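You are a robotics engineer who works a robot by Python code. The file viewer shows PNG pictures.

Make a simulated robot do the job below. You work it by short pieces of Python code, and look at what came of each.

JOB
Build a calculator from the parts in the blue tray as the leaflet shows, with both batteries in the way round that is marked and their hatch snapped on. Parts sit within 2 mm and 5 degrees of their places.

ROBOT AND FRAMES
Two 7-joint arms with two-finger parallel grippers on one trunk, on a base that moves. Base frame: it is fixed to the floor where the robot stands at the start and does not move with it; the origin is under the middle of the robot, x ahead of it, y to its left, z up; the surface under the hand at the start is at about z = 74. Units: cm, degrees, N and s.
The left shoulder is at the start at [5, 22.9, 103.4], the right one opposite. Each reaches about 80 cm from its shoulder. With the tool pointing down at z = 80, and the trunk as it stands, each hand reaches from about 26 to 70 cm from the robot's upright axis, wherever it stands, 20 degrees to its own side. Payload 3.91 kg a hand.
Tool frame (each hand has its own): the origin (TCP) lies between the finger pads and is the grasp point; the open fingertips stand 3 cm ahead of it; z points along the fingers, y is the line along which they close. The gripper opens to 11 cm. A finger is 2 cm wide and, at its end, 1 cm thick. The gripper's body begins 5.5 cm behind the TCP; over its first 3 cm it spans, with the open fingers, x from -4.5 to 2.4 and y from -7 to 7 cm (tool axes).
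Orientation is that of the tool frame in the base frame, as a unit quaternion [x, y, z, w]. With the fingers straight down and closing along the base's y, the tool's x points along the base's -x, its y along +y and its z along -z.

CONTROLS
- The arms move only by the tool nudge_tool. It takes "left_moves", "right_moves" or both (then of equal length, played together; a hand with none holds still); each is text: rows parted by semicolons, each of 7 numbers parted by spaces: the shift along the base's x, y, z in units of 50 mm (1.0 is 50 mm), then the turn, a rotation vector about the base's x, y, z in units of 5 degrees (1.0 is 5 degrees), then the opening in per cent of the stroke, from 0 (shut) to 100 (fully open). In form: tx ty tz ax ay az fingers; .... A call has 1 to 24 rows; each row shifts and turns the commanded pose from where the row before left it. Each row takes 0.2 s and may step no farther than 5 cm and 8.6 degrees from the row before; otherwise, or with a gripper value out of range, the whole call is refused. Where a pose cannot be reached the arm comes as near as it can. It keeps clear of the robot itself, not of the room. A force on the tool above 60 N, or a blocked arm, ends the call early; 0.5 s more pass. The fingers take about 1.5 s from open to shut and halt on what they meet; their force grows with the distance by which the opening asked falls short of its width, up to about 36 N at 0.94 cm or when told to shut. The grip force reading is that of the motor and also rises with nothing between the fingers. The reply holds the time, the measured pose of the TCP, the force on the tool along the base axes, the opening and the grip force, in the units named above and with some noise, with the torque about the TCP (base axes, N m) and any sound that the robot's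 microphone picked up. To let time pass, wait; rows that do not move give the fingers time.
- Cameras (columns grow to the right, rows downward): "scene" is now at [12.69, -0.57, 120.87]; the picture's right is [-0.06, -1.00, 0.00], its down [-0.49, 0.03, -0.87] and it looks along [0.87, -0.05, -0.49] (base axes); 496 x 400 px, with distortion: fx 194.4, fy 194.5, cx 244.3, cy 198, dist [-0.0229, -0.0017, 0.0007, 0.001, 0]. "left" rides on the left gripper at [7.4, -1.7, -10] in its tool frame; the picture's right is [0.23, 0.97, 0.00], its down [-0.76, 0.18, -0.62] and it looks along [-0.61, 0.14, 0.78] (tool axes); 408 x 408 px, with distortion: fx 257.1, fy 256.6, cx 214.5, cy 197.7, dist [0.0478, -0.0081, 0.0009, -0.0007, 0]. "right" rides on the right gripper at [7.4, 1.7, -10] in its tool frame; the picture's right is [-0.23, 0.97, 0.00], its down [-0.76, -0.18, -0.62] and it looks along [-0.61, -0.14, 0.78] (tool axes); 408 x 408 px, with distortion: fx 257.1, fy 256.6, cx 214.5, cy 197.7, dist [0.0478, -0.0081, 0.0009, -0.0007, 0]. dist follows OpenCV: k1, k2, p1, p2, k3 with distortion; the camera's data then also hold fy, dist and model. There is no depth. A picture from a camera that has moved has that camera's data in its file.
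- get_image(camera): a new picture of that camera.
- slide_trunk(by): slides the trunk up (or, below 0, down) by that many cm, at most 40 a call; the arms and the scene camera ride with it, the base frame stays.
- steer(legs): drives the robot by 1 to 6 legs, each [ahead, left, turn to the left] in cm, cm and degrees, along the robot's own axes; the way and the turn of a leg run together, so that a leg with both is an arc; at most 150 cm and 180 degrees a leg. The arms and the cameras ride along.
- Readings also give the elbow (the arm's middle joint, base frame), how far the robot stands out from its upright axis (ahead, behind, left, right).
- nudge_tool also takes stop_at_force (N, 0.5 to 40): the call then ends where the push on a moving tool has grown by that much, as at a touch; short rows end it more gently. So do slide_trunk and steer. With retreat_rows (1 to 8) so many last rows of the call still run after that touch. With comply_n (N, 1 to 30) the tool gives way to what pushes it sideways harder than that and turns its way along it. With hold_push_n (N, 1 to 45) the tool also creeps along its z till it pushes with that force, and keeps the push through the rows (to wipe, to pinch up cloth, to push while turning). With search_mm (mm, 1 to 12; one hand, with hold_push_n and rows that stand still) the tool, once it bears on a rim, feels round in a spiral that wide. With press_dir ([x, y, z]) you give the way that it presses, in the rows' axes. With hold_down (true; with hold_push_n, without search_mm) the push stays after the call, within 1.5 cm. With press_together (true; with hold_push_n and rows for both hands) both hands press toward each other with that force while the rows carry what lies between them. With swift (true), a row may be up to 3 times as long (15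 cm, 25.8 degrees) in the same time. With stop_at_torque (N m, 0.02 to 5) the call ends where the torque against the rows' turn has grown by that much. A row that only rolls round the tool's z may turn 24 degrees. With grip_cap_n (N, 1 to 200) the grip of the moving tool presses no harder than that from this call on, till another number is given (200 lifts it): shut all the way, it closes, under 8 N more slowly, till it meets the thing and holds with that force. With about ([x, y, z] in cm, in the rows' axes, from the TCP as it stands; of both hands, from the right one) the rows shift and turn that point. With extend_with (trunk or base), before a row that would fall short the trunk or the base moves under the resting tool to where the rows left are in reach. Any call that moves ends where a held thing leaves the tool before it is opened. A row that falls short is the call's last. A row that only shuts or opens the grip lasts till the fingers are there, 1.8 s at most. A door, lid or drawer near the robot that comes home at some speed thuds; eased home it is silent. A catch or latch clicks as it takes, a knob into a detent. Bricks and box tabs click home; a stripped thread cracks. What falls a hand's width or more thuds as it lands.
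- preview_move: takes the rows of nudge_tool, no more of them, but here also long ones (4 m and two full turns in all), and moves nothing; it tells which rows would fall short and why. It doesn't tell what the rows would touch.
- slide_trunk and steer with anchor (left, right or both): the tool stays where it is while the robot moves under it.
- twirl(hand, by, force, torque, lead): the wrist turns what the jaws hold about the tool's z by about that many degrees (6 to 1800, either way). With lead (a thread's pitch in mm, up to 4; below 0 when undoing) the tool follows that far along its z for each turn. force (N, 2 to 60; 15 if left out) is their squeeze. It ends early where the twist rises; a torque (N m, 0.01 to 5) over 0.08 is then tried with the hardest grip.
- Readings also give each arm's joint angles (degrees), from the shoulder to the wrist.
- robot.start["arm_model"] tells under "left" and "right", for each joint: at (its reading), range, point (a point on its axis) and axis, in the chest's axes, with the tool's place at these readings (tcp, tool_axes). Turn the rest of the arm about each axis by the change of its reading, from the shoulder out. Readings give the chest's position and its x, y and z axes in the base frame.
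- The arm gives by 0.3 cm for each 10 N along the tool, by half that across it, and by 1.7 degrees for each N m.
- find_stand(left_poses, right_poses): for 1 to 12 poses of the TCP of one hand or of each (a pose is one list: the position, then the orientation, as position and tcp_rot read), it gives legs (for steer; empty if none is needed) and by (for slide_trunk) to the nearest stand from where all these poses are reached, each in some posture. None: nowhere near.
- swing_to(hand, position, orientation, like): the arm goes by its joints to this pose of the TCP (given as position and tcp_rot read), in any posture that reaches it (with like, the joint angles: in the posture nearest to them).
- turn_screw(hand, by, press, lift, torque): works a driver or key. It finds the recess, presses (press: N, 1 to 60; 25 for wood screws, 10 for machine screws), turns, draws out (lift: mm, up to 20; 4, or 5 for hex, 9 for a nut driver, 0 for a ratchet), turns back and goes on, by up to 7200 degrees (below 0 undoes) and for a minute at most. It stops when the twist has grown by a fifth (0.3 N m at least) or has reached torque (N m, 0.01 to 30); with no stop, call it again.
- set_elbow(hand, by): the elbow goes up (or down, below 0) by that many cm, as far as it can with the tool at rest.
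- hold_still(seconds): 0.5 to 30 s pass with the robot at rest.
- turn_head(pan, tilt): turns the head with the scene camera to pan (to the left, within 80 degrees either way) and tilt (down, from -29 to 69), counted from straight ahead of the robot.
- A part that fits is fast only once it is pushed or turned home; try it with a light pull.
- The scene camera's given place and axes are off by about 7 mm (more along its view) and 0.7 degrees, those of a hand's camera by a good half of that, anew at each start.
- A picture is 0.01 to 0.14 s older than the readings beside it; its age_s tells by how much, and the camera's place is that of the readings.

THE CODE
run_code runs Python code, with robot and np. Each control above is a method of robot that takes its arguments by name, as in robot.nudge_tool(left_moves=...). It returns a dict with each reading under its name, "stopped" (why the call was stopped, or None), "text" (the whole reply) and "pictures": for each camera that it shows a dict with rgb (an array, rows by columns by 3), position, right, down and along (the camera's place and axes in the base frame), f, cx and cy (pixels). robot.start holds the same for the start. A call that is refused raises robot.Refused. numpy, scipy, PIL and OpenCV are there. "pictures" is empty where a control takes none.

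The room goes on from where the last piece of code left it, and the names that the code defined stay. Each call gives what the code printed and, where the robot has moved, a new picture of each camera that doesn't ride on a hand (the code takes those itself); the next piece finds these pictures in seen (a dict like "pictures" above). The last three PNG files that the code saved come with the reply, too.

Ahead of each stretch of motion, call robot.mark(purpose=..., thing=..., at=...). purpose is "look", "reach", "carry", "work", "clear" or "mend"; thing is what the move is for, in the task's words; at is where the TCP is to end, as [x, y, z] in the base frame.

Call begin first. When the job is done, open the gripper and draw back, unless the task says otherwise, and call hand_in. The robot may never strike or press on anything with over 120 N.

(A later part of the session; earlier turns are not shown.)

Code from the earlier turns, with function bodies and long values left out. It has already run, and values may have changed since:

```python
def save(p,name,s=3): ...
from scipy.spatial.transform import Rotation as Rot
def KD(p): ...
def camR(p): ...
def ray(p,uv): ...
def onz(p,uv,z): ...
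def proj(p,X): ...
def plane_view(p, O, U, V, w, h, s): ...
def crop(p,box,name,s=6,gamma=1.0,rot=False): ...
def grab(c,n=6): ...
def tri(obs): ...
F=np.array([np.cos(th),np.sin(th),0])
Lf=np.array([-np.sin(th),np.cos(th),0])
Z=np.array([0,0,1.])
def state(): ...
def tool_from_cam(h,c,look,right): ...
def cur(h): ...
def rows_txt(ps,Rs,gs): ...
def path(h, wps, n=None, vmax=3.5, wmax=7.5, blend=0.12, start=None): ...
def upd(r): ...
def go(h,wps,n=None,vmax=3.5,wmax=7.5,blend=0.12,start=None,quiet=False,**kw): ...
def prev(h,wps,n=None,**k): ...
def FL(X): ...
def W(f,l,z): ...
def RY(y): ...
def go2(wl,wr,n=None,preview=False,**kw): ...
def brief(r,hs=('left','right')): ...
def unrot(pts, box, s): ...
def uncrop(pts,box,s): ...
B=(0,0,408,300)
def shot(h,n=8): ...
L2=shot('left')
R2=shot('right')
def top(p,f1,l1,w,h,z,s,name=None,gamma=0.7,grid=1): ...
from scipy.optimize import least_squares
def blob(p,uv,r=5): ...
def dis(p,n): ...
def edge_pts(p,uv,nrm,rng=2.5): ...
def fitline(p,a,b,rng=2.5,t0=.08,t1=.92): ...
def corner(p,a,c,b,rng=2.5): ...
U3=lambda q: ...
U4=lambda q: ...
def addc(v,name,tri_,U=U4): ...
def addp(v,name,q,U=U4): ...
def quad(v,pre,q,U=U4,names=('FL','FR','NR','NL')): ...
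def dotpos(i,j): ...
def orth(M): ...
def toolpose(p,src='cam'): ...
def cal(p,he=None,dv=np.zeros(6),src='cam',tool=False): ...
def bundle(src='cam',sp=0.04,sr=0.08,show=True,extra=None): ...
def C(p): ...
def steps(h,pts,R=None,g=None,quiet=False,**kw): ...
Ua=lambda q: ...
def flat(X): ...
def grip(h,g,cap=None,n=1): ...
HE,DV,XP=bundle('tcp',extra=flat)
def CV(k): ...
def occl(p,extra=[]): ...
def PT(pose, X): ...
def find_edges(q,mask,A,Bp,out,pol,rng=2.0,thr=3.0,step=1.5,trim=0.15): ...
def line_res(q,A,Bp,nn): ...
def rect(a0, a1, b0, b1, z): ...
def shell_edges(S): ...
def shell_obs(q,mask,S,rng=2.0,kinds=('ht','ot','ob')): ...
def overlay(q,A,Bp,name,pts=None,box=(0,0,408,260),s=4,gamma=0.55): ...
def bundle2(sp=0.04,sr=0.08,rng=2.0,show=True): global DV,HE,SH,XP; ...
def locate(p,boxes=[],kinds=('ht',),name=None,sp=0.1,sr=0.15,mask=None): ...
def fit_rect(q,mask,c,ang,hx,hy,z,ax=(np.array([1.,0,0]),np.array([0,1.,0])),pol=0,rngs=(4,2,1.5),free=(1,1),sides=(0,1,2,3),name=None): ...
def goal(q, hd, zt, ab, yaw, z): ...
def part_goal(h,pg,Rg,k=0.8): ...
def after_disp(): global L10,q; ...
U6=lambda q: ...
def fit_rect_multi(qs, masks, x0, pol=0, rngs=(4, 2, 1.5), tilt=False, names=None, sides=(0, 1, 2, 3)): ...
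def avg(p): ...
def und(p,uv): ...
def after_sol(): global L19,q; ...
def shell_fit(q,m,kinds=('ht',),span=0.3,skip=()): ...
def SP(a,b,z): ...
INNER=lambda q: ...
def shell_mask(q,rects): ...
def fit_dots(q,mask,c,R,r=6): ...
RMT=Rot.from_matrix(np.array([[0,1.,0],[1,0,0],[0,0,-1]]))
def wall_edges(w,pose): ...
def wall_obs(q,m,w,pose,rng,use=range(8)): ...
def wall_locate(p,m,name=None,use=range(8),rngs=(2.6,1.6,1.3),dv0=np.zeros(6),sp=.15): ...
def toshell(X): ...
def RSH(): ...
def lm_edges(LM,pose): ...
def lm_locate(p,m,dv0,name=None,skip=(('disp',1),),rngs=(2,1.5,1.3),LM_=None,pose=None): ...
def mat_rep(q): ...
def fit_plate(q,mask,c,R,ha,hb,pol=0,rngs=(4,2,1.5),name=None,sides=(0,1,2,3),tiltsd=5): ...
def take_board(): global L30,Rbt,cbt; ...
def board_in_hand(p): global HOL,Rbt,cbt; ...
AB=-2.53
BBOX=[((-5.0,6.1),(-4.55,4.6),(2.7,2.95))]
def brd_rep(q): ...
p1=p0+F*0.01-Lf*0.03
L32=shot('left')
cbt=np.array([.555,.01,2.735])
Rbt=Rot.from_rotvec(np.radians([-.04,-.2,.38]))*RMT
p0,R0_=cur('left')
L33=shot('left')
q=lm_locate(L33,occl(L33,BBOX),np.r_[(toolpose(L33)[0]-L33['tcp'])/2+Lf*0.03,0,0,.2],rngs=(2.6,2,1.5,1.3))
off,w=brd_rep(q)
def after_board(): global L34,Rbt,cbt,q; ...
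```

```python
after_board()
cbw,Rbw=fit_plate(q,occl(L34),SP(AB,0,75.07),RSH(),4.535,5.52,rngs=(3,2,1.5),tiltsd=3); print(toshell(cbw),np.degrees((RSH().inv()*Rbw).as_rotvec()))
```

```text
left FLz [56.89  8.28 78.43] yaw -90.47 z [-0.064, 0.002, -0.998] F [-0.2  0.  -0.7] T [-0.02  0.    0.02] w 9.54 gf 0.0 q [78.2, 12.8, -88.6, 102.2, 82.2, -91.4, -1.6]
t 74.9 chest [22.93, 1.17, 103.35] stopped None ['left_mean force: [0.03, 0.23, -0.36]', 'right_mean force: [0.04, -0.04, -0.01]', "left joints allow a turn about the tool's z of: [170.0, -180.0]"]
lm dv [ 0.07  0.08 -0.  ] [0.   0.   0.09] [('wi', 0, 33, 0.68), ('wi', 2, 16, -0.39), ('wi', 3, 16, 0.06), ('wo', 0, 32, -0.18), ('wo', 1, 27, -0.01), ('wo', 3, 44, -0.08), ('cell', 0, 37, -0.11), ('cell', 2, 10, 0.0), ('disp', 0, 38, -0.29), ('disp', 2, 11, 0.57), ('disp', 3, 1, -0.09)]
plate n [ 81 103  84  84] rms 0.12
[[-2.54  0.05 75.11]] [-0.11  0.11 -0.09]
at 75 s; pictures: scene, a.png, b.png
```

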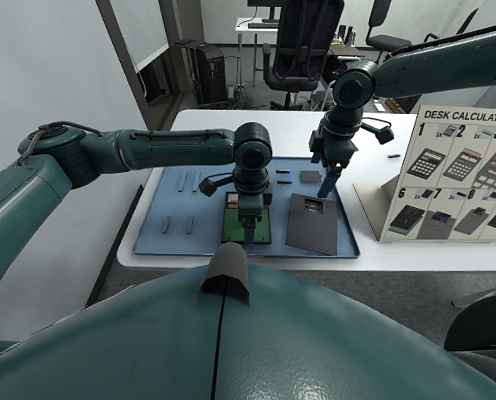

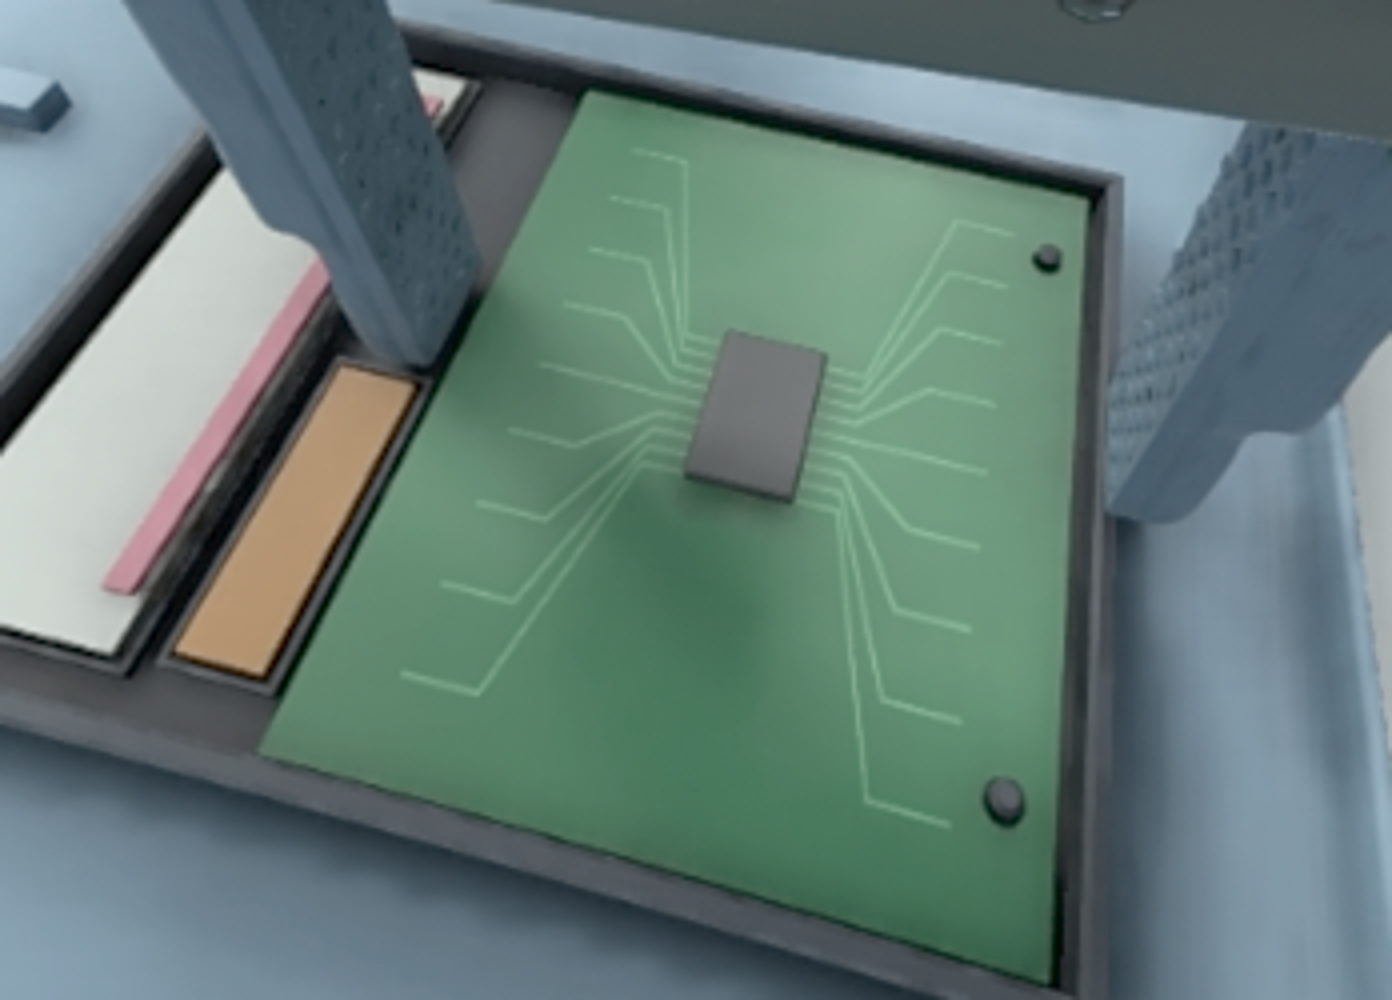

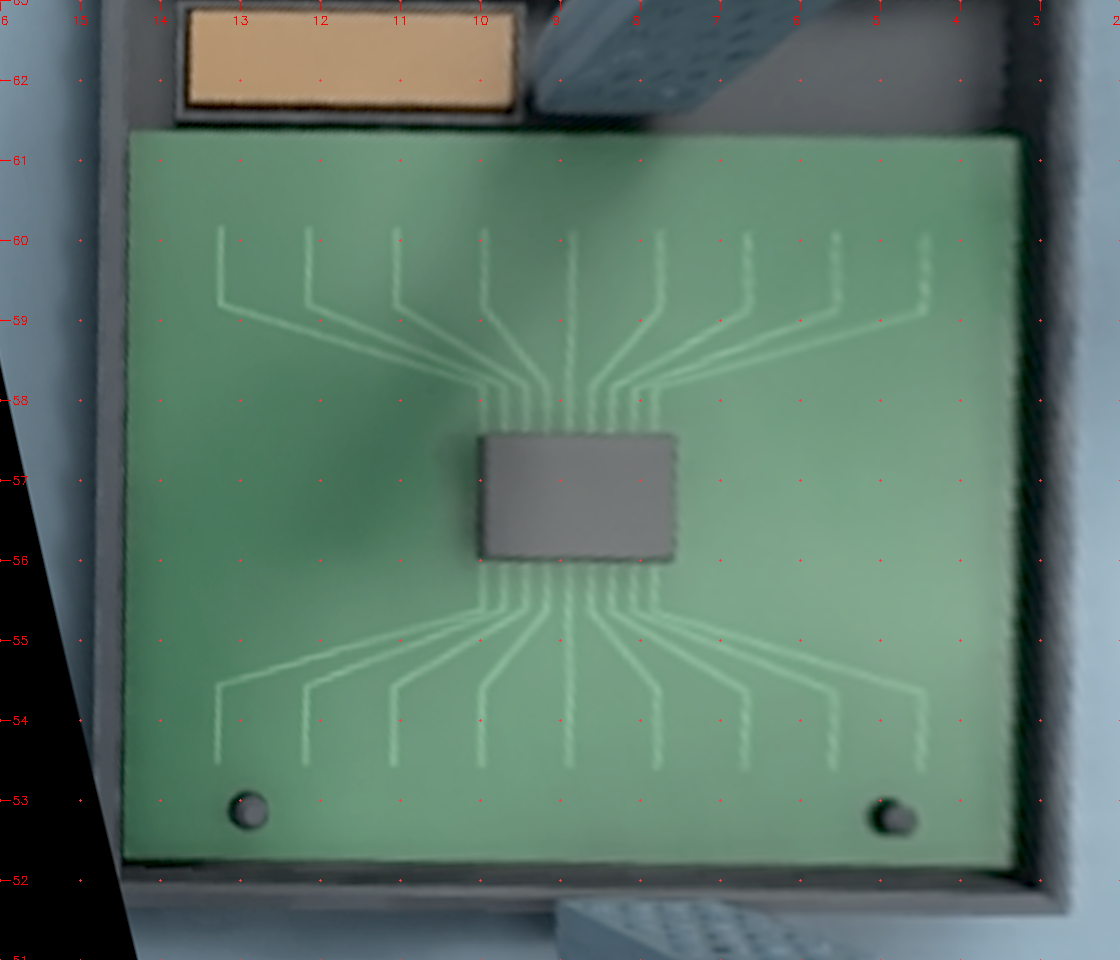

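```python
BRD=toshell(cbw)[0]
def tiltF(deg): return Rot.from_rotvec(F*np.radians(deg))
def tiltL(deg): return Rot.from_rotvec(Lf*np.radians(deg))
Rw=tiltF(-25)*RY(-90); pw=W(60,25,83.5); print(FL(Rw.apply([0,0,1])))
p0=cur('left')[0]; wl=[(p0+Z*2.5,),(pw,Rw)]
_=prev('left',wl)
robot.mark(purpose='clear',thing='circuit board',at=pw.tolist())
r=go('left',wl)
L35=shot('left'); R3=shot('right',12)
crop(L35,B,'a.png',4,0.6,rot=True); crop(R3,B,'b.png',4,0.55,rot=True)
```

```text
[[ 0.   -0.42 -0.91]]
every row is in reach
left FLz [60.   24.92 83.59] yaw -89.89 z [-0.0, -0.423, -0.906] F [-0.7 -0.1 -0.1] T [-0.01  0.03 -0.01] w 9.54 gf 0.0 q [71.3, 56.3, -72.7, 118.6, 94.3, -74.6, -30.9]
t 77.1 chest [22.96, 1.23, 103.27] stopped None ["left joints allow a turn about the tool's z of: [140.0, -200.0]"]
at 77 s; pictures: scene, a.png, b.png
```

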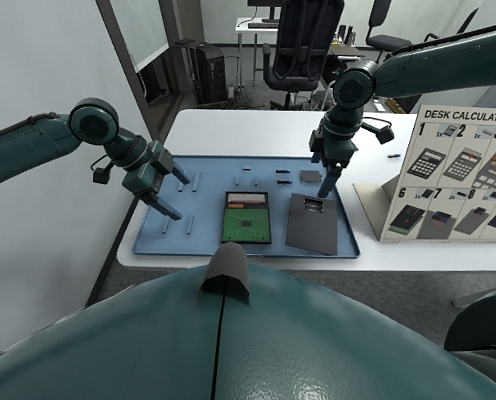

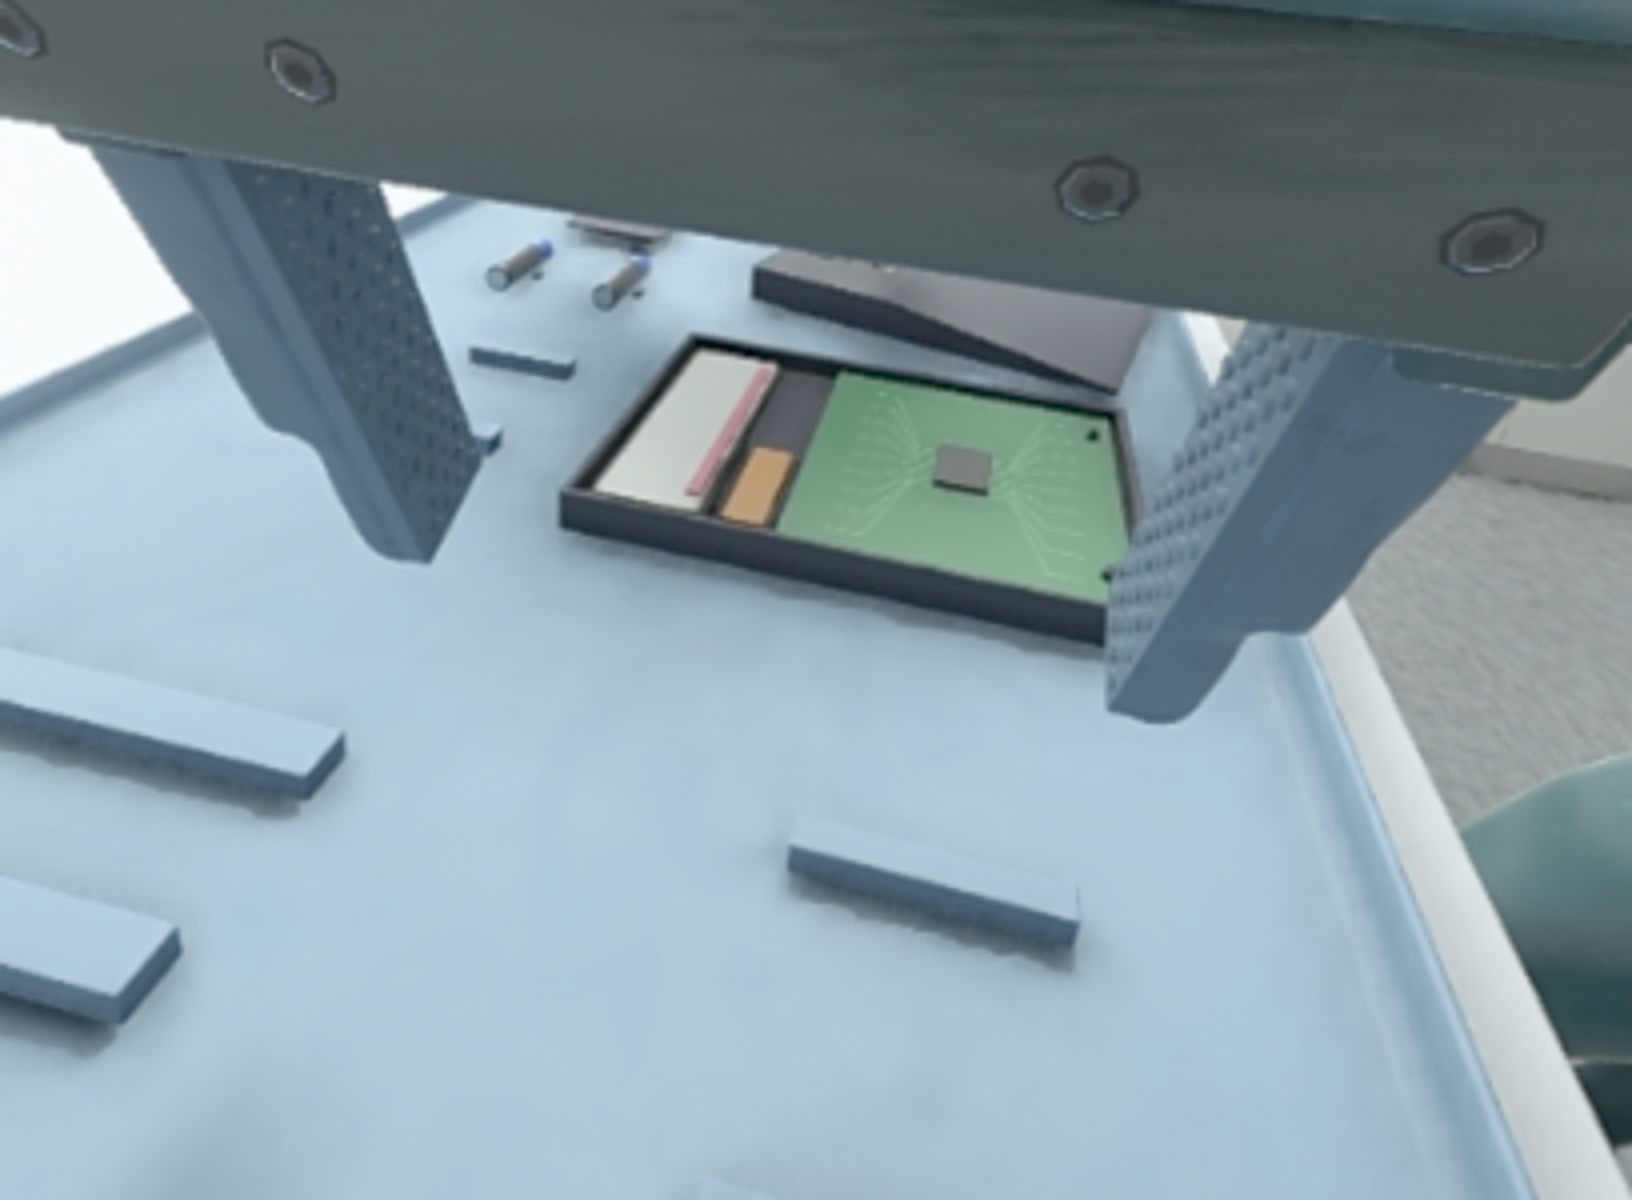

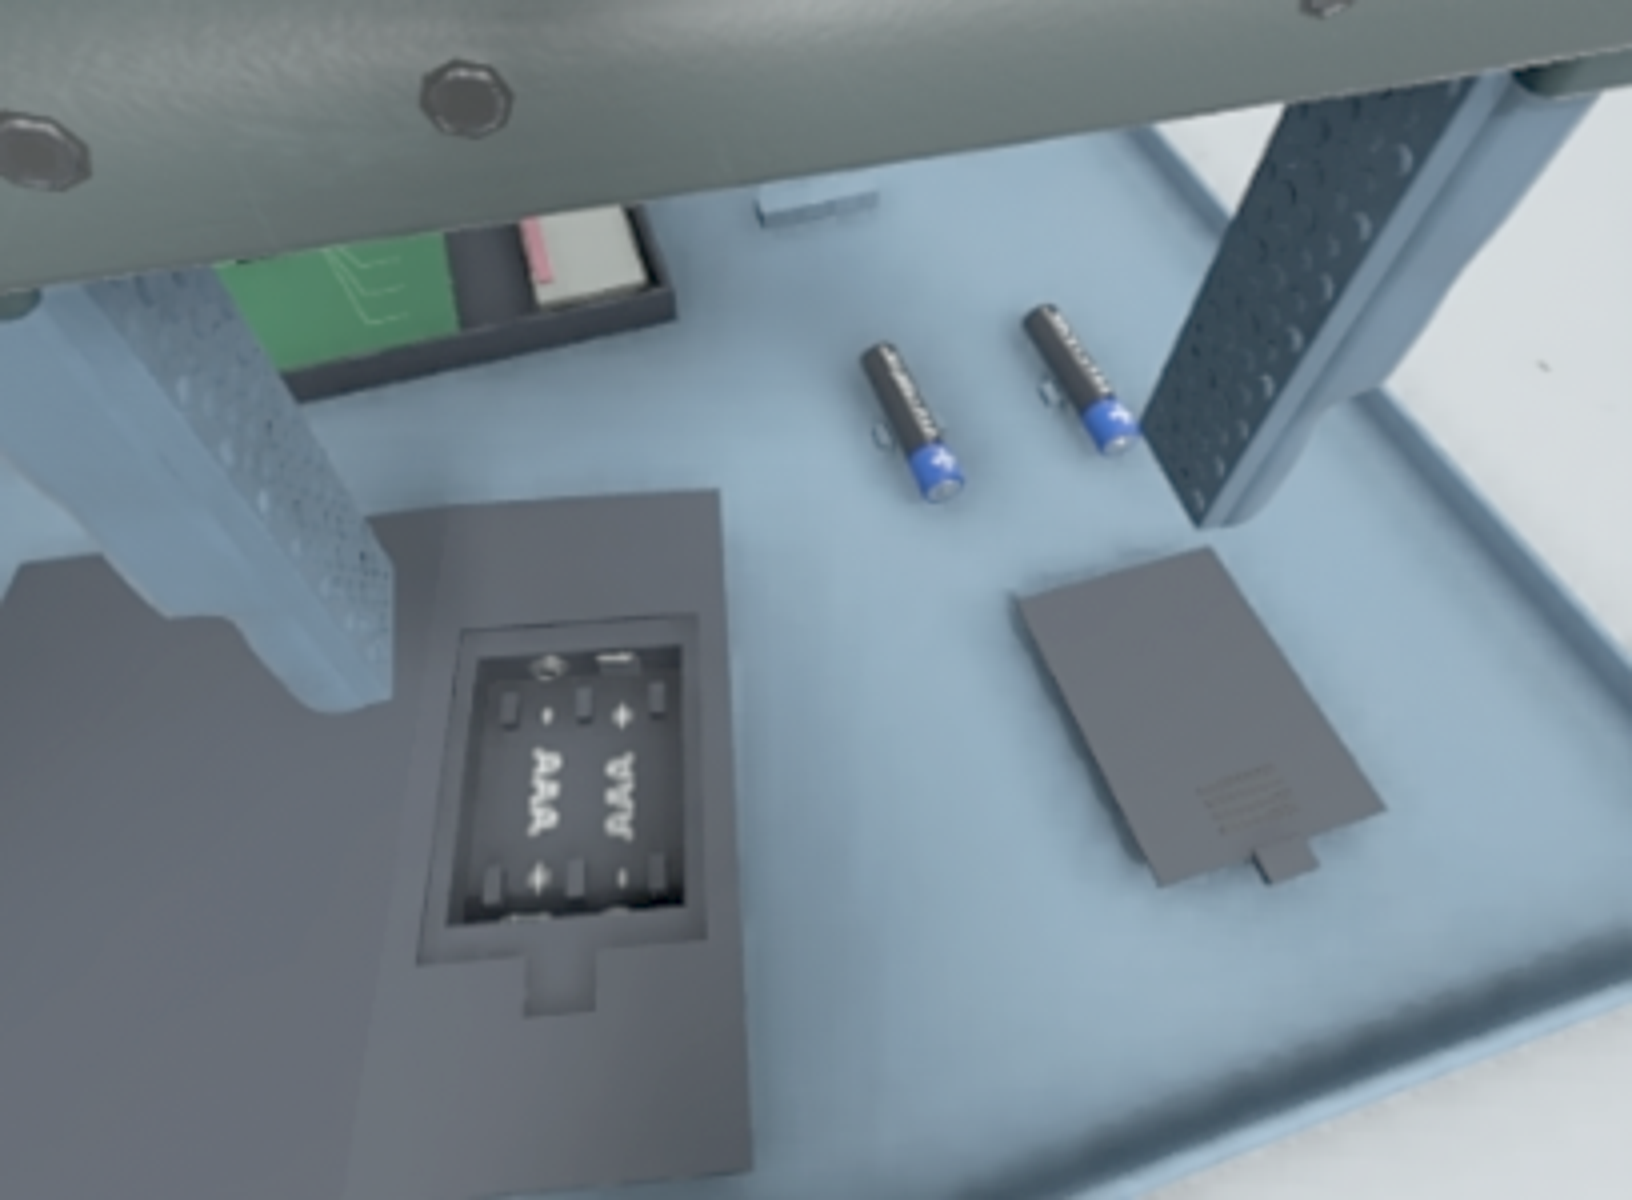

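```python
def wblob(p,uv,r=4):
    q=dict(p); q['rgb']=255-p['rgb']; return blob(q,uv,r)
RV={'R2':R2,'R3':R3,'L35':L35}
RO={'R2':dict(bFL=[976,423],bFR=[1123,1022],rNL=[754,547],rFL=[977,536],rFR=[1040,824],rNR=[774,841],nN=[884,888],nF=[947,885],yNL=[774,575],yFL=[965,566],yFR=[1012,797],yNR=[791,809],wPF=[904,632],wPN=[852,774],wMN=[833,630],wMF=[931,776],hNL=[1272,529],hFL=[1453,480],hNR=[1456,788],hTF=[1607,770],rib=[958,169]),
'R3':dict(bFL=[719,490],bFR=[754,1168],bNL=[20,564],rNL=[462,629],rFL=[697,614],rFR=[706,938],rNR=[417,965],nN=[525,1016],nF=[594,1011],yNL=[477,659],yFL=[682,646],yFR=[685,906],yNR=[447,926],wPF=[623,715],wPN=[539,877],wMN=[547,716],wMF=[622,877],hNL=[1018,599],hFL=[1211,547],hFR=[1388,808],hNR=[1159,886],hTF=[1319,865],rib=[760,207],sFR=[675,288]),
'L35':dict(bFL=[752,265],bNL=[1120,385],sFR=[693,332],sFL=[558,492],sNR=[1124,404])}
ROBS=[(v_,n,wblob(RV[v_],U4(uv)[0]) if n[0]=='w' else U4(uv)[0]) for v_ in RO for n,uv in RO[v_].items()]
KNOWN={'sFR':SP(7.6,-5.9,75.48),'sFL':SP(7.6,5.9,75.48),'sNR':SP(-7.6,-5.9,75.48),'rib':W(70.11,5.56,74.97)}
RF=[(R2,1,1,U4([391,697])[0]),(R2,-1,1,U4([1199,527])[0]),(R2,1,-1,U4([394,570])[0]),(R2,-1,-1,U4([1141,428])[0])]
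qt=cal(L2,tool=True); LFP=onz(qt,U4([[385,553],[1164,724],[439,453],[1160,598]]),3.0); print('left finger corners',LFP)
RDV={}
def rbundle(show=True):
    global RDV,RX
    cnt={}
    for v_,n,uv in ROBS: cnt.setdefault(n,[]).append((v_,uv))
    names=[n for n in cnt if len(cnt[n])>1 or n in KNOWN]; vs=list(RV); ix={n:i for i,n in enumerate(names)}
    X0=np.array([KNOWN[n] if n in KNOWN else tri([(C(RV[v_]),uv) for v_,uv in cnt[n]])[0] for n in names])
    byv={v_:([ix[n] for a,n,uv in ROBS if a==v_ and n in ix],np.array([uv for a,n,uv in ROBS if a==v_ and n in ix]),np.array([0.2 if n[0]=='w' else 0.4 for a,n,uv in ROBS if a==v_ and n in ix])) for v_ in vs}
    d0=np.array([np.r_[(toolpose(RV[v_])[0]-RV[v_]['tcp']-Z*.05)/2,0,0,0] for v_ in vs]); n0=6+6*len(vs)
    def res(x):
        he=x[:6];dv=x[6:n0].reshape(-1,6);X=x[n0:].reshape(-1,3); o=[]
        for k,v_ in enumerate(vs):
            I,uv,sg=byv[v_]; q=cal(RV[v_],he if RV[v_]['h']=='right' else None,dv[k],'tcp'); o.append(((proj(q,X[I])-uv)/sg[:,None]).ravel())
        for p,sy,sx,uv in RF: o.append((proj(cal(p,he,tool=True),[0.93 if sx>0 else -0.88,sy*(p['w']/2+(0.08 if sx>0 else .05)),3.0])[0]-uv)/(0.4 if sx>0 else .8))
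        for n in KNOWN: o.append((X[ix[n]]-KNOWN[n])/0.08)
        for pre in('r','y','w','h'):
            z=np.array([X[ix[n]][2] for n in names if (n[0]==pre or (pre=='r' and n in('bFL','bFR','nN','nF'))) and n!='hTF']); o.append((z-z.mean())/0.04)
        o+=[he/np.array([.35,.35,.35,.4,.4,.4]),((dv-d0)/np.array([.06]*3+[.08,.08,.2])).ravel()]
        return np.concatenate(o)
    s=least_squares(res,np.r_[HE['right'],d0.ravel(),X0.ravel()],loss='soft_l1',f_scale=2); x=s.x
    HE['right']=x[:6]; RDV=dict(zip(vs,x[6:n0].reshape(-1,6))); RX=dict(zip(names,x[n0:].reshape(-1,3)))
    print('cost',round(s.cost,1),len(s.fun)-len(x),x[:6],np.sqrt(np.diag(np.linalg.pinv(s.jac.T@s.jac)))[:6])
    if show:
        for v_ in vs: print(v_,FL(RDV[v_][:3])[0],RDV[v_][3:])
        for n in names: print(n,FL(RX[n])[0])
rbundle()
def RC(k): return cal(RV[k],dv=RDV[k],src='tcp')
crop(R3,(225,55,310,150),'a.png',12,0.5,rot=True); crop(L35,(120,190,300,255),'b.png',9,0.55,rot=True)
```

```text
left finger corners [[ 0.92  5.57  3.  ]
 [ 0.96 -5.57  3.  ]
 [-0.96  5.58  3.  ]
 [-0.93 -5.53  3.  ]]
cost 43.3 63 [-0.16  0.32  0.44 -0.15 -0.2  -0.25] [0.06 0.07 0.05 0.24 0.25 0.16]
R2 [-0.13 -0.02  0.06] [ 0.04 -0.04  0.07]
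R3 [-0.07  0.01 -0.03] [-0.03  0.04  0.05]
L35 [ 0.05  0.08 -0.07] [ 0.08 -0.05  0.17]
bFL [66.23 -3.61 75.65]
bFR [ 63.43 -15.19  75.53]
rNL [60.39 -5.15 75.53]
rFL [65.   -6.33 75.54]
rFR [ 63.57 -12.09  75.54]
rNR [ 58.97 -10.97  75.54]
nN [ 60.53 -12.26  75.54]
nF [ 61.59 -12.53  75.54]
yNL [60.59 -5.85 75.43]
yFL [64.52 -6.86 75.42]
yFR [ 63.35 -11.49  75.42]
yNR [ 59.46 -10.51  75.41]
wPF [63.04 -7.42 74.3 ]
wPN [60.91 -9.91 74.29]
wMN [61.6  -6.94 74.3 ]
wMF [ 62.37 -10.4   74.29]
hNL [71.64 -7.72 74.81]
hFL [76.23 -7.83 74.81]
hNR [ 71.45 -13.58  74.82]
hTF [ 74.36 -14.09  74.77]
rib [69.99  5.49 75.34]
bNL [51.56 -0.28 74.88]
sFR [66.88  2.94 75.47]
sFL [67.   14.7  75.45]
sNR [51.8   2.94 75.53]
at 77 s; pictures: a.png, b.png
```

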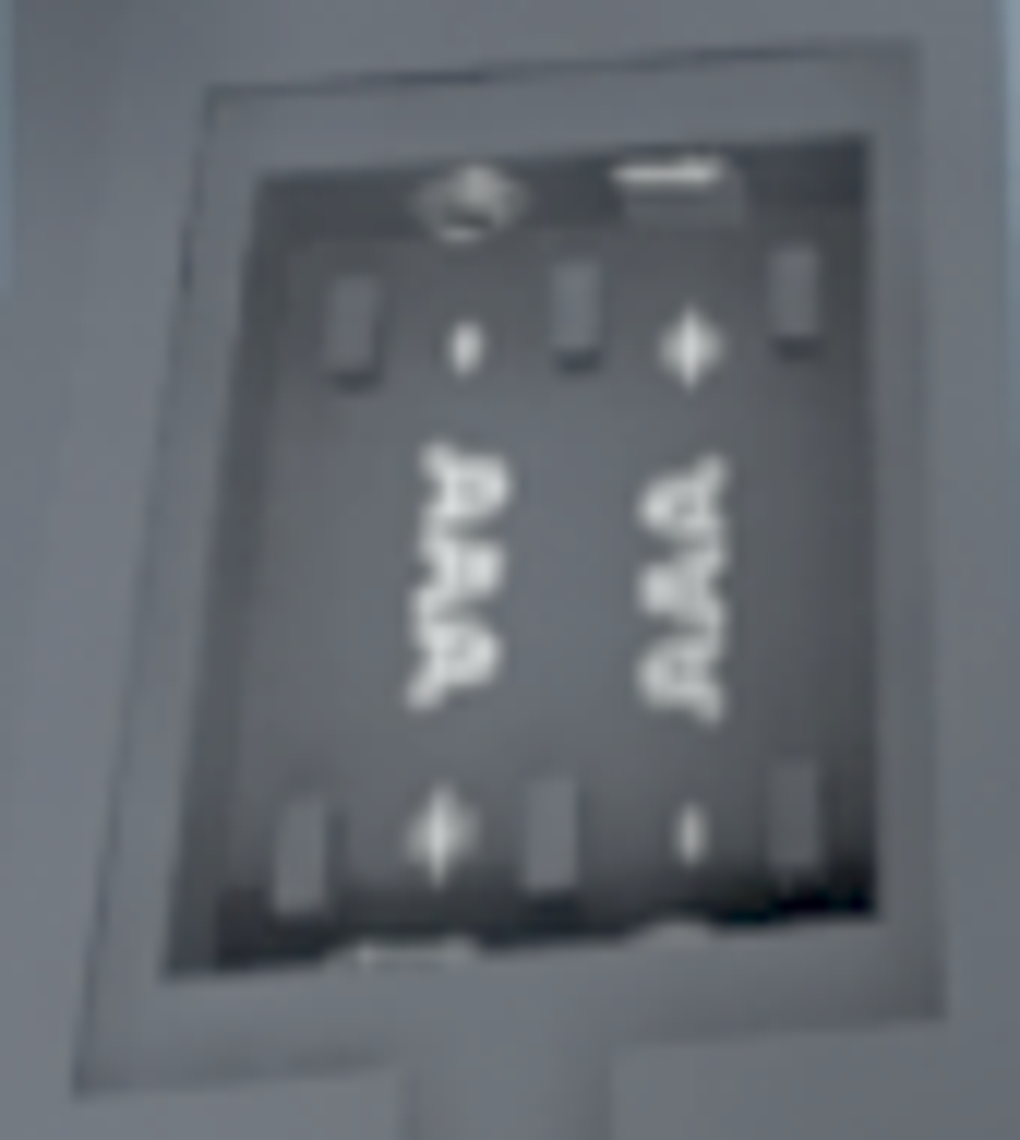

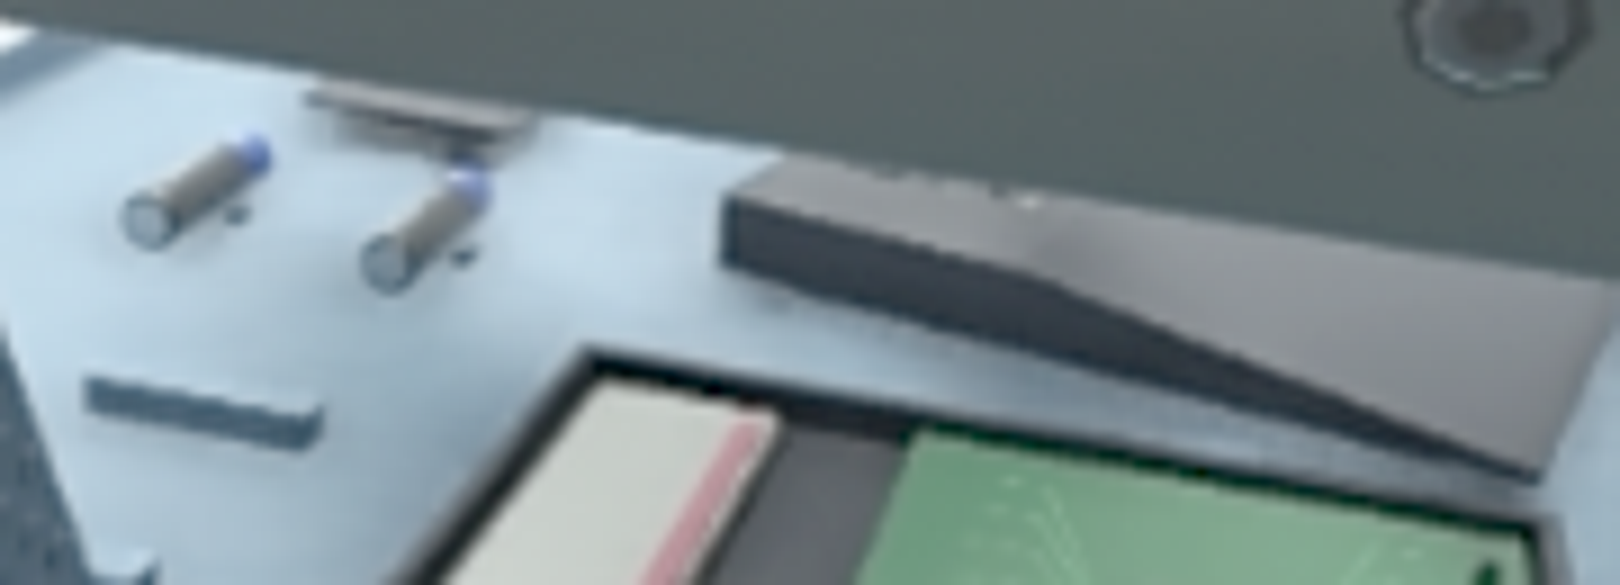

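```python
robot.mark(purpose='reach',thing='back cover',at=W(64.35,-9.4,78.0).tolist())
r=go('right',[(W(64.35,-9.4,80.6),RY(76.1),20)],n=8)
R4=shot('right',12); crop(R4,B,'a.png',4,0.55,rot=True)
```

```text
right FLz [64.13 -9.48 80.41] yaw 76.07 z [-0.004, -0.005, -1.0] F [ 0.1 -0.1  0.5] T [0.03 0.01 0.01] w 2.16 gf 0.0 q [-58.5, 144.5, 41.2, 109.0, 108.1, -56.6, -18.8]
t 79.0 chest [22.97, 1.23, 103.27] stopped None ["right joints allow a turn about the tool's z of: [190.0, -150.0]"]
at 79 s; pictures: scene, a.png
```

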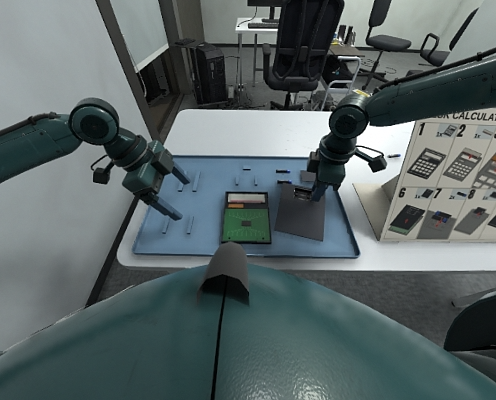

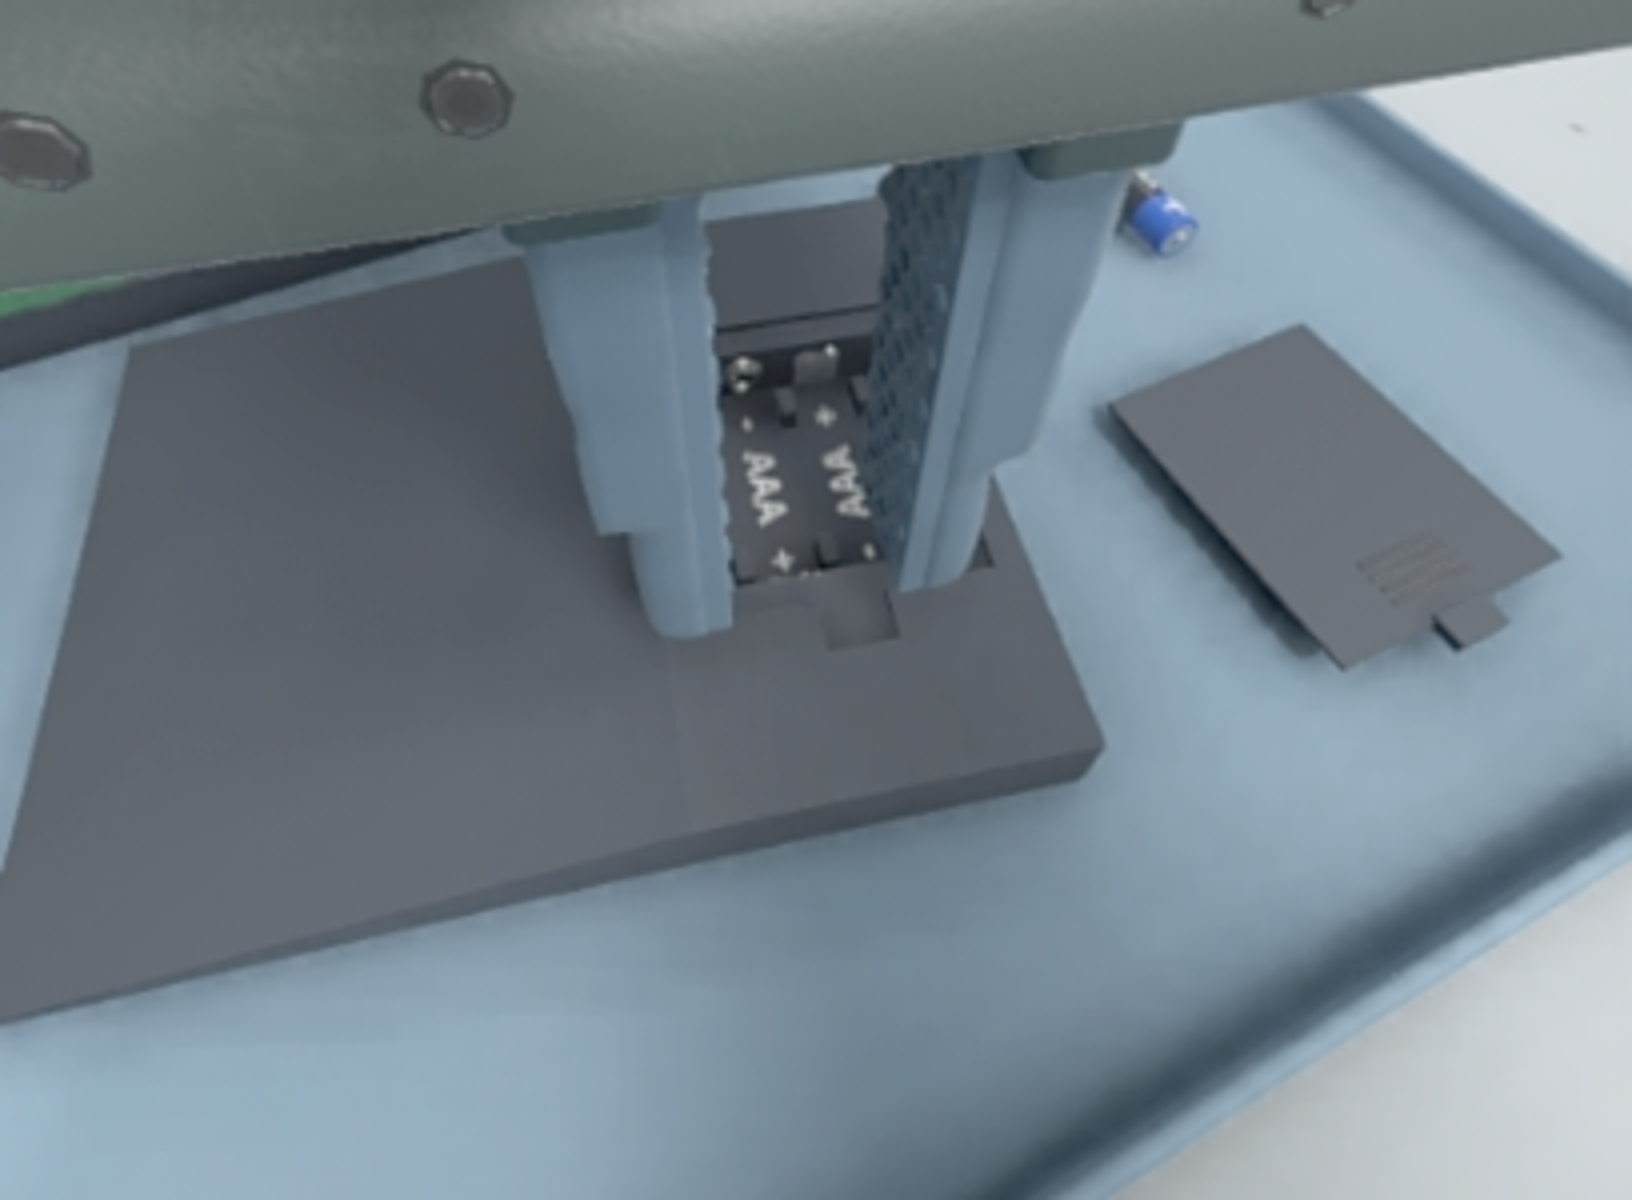

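```python
S5=grab('scene'); L36=shot('left')
crop(S5,(200,140,370,270),'a.png',8,0.7); crop(L36,(120,170,310,255),'b.png',8,0.55,rot=True)
q=avg(R4); print('FR',FL(onz(q,U4([1104,743]),75.6)),'NL',FL(onz(q,U4([130,348]),74.7)),'hatch',FL(onz(q,U4([[1110,404],[1303,323],[1563,555],[1346,668]]),74.81)),'batt',FL(onz(q,U4([1178,237]),74.85)))
print('batt before',FL(onz(RC('R3'),U4([[943,490],[1120,443]]),74.85)))
_=top(q,80,6,26,30,75.5,40,'c.png',0.55,grid=2)
```

```text
FR [[ 66.97 -13.19  75.6 ]] NL [[55.24  2.07 74.7 ]] hatch [[ 71.51  -7.92  74.81]
 [ 76.18  -7.99  74.81]
 [ 76.04 -13.83  74.81]
 [ 71.4  -13.75  74.81]] batt [[75.65 -4.92 74.85]]
batt before [[71.25 -4.67 74.85]
 [75.77 -4.72 74.85]]
at 79 s; pictures: a.png, b.png, c.png
```

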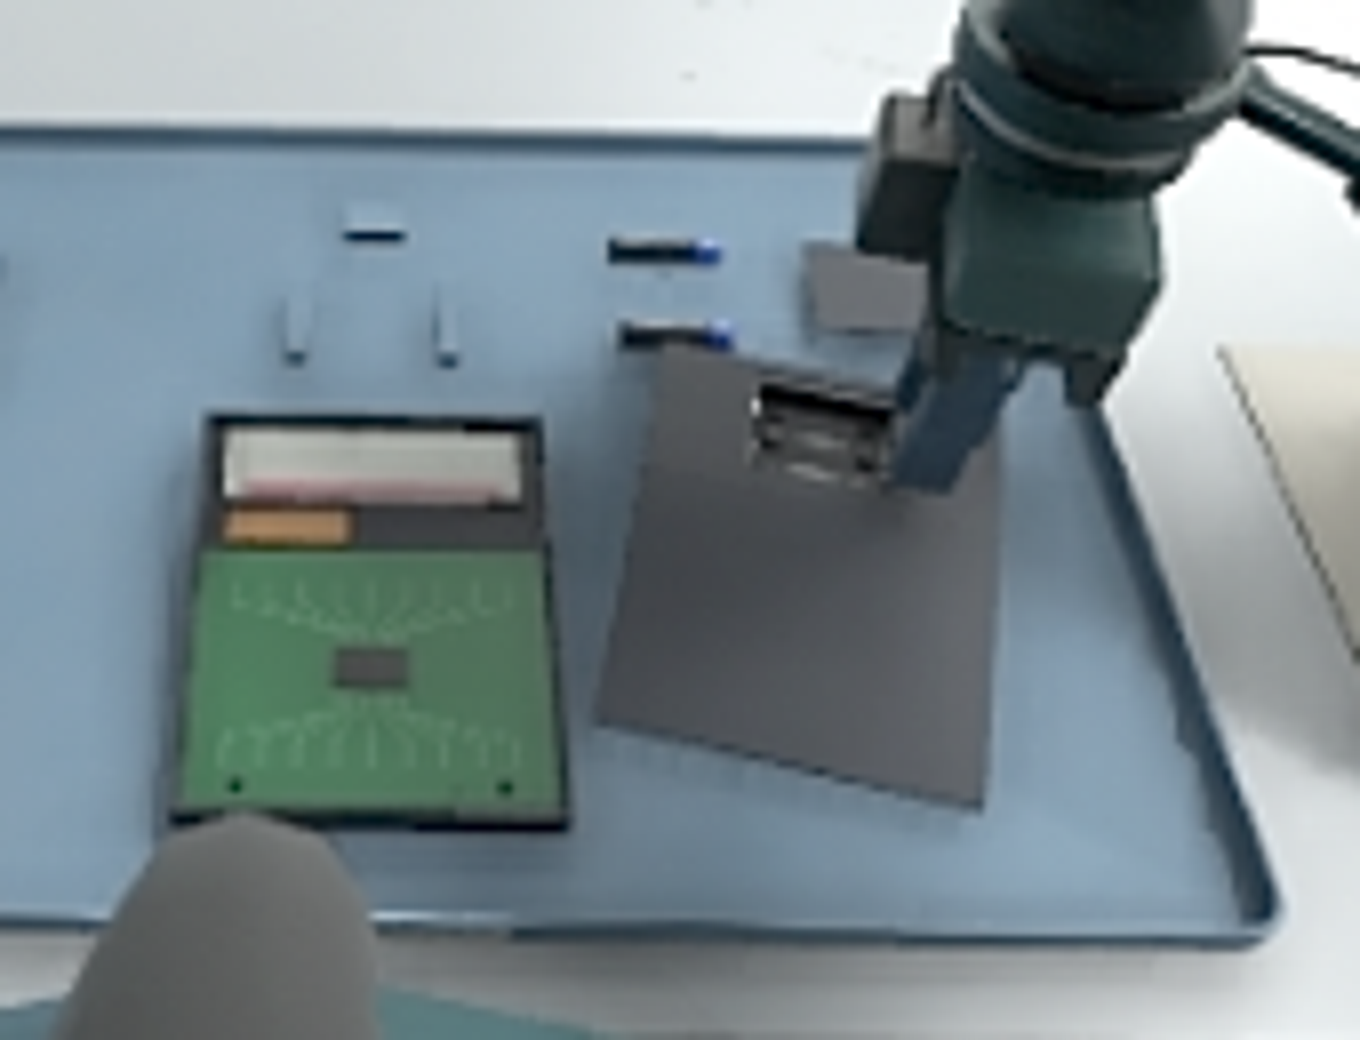

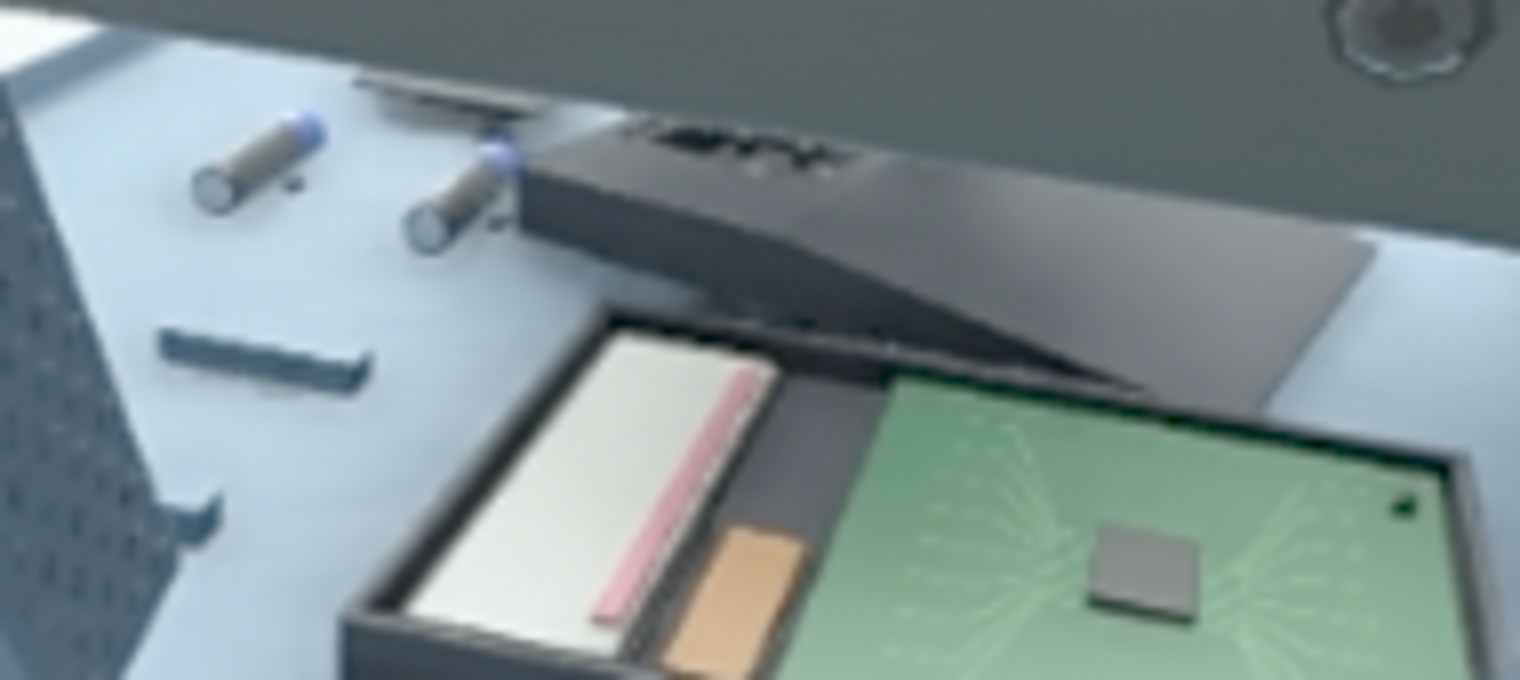

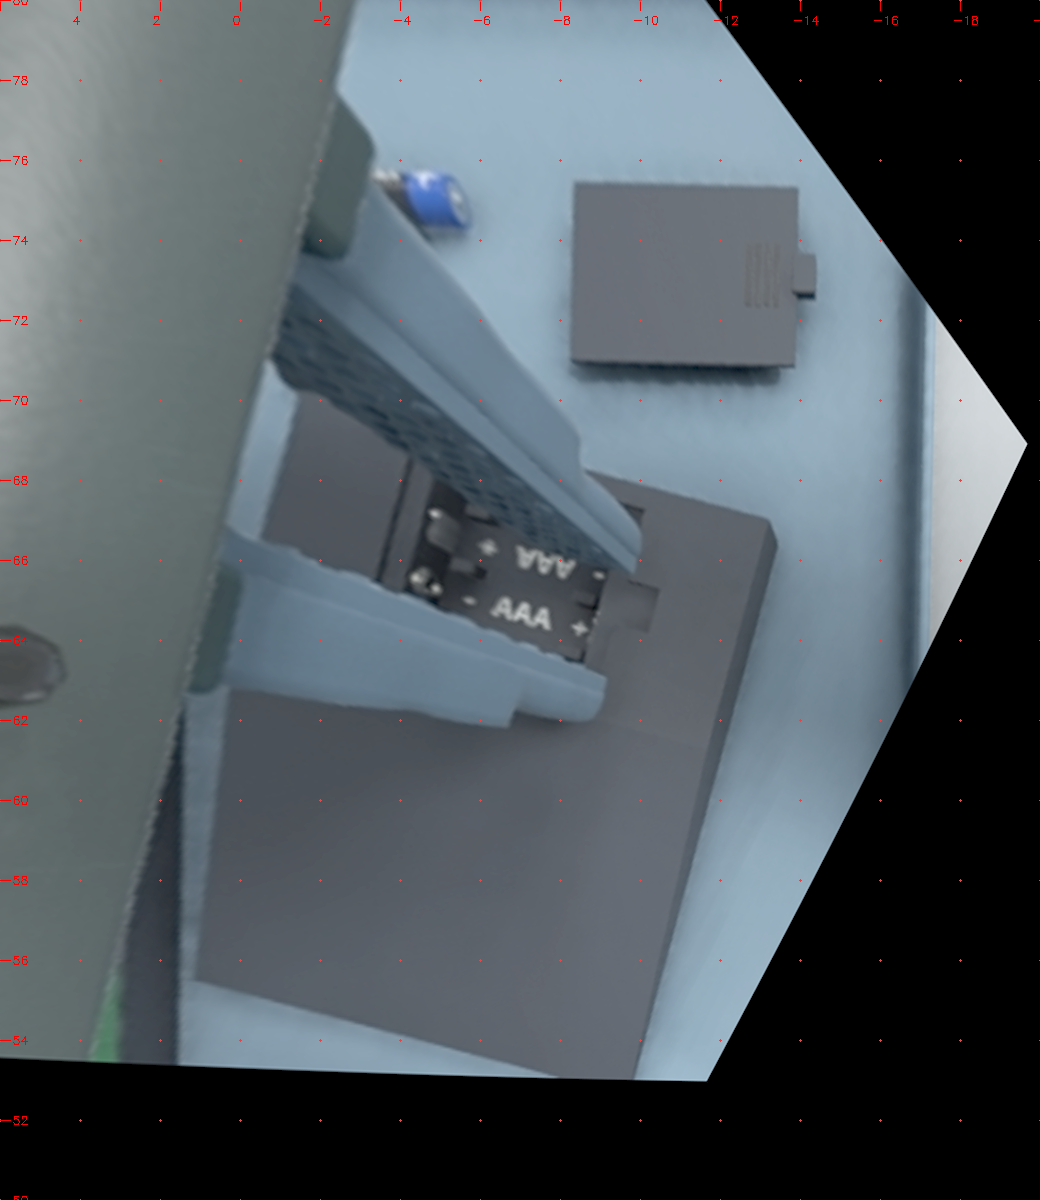

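```python
robot.mark(purpose='reach',thing='back cover',at=W(67.92,-7.35,78.0).tolist())
r=go('right',[(W(67.92,-7.35,79.8),RY(76.1),20)],n=5)
R5=shot('right',12); crop(R5,B,'a.png',4,0.55,rot=True)
```

```text
right FLz [67.87 -7.36 80.11] yaw 75.92 z [0.008, 0.006, -1.0] F [-0.3  1.3 -0.3] T [-0.    0.03  0.01] w 2.16 gf 0.1 q [-66.6, 146.7, 49.9, 99.3, 107.0, -61.4, -20.8]
t 80.5 chest [22.96, 1.23, 103.32] stopped None ["right joints allow a turn about the tool's z of: [0.0, 0.0]"]
at 80 s; pictures: scene, a.png
```

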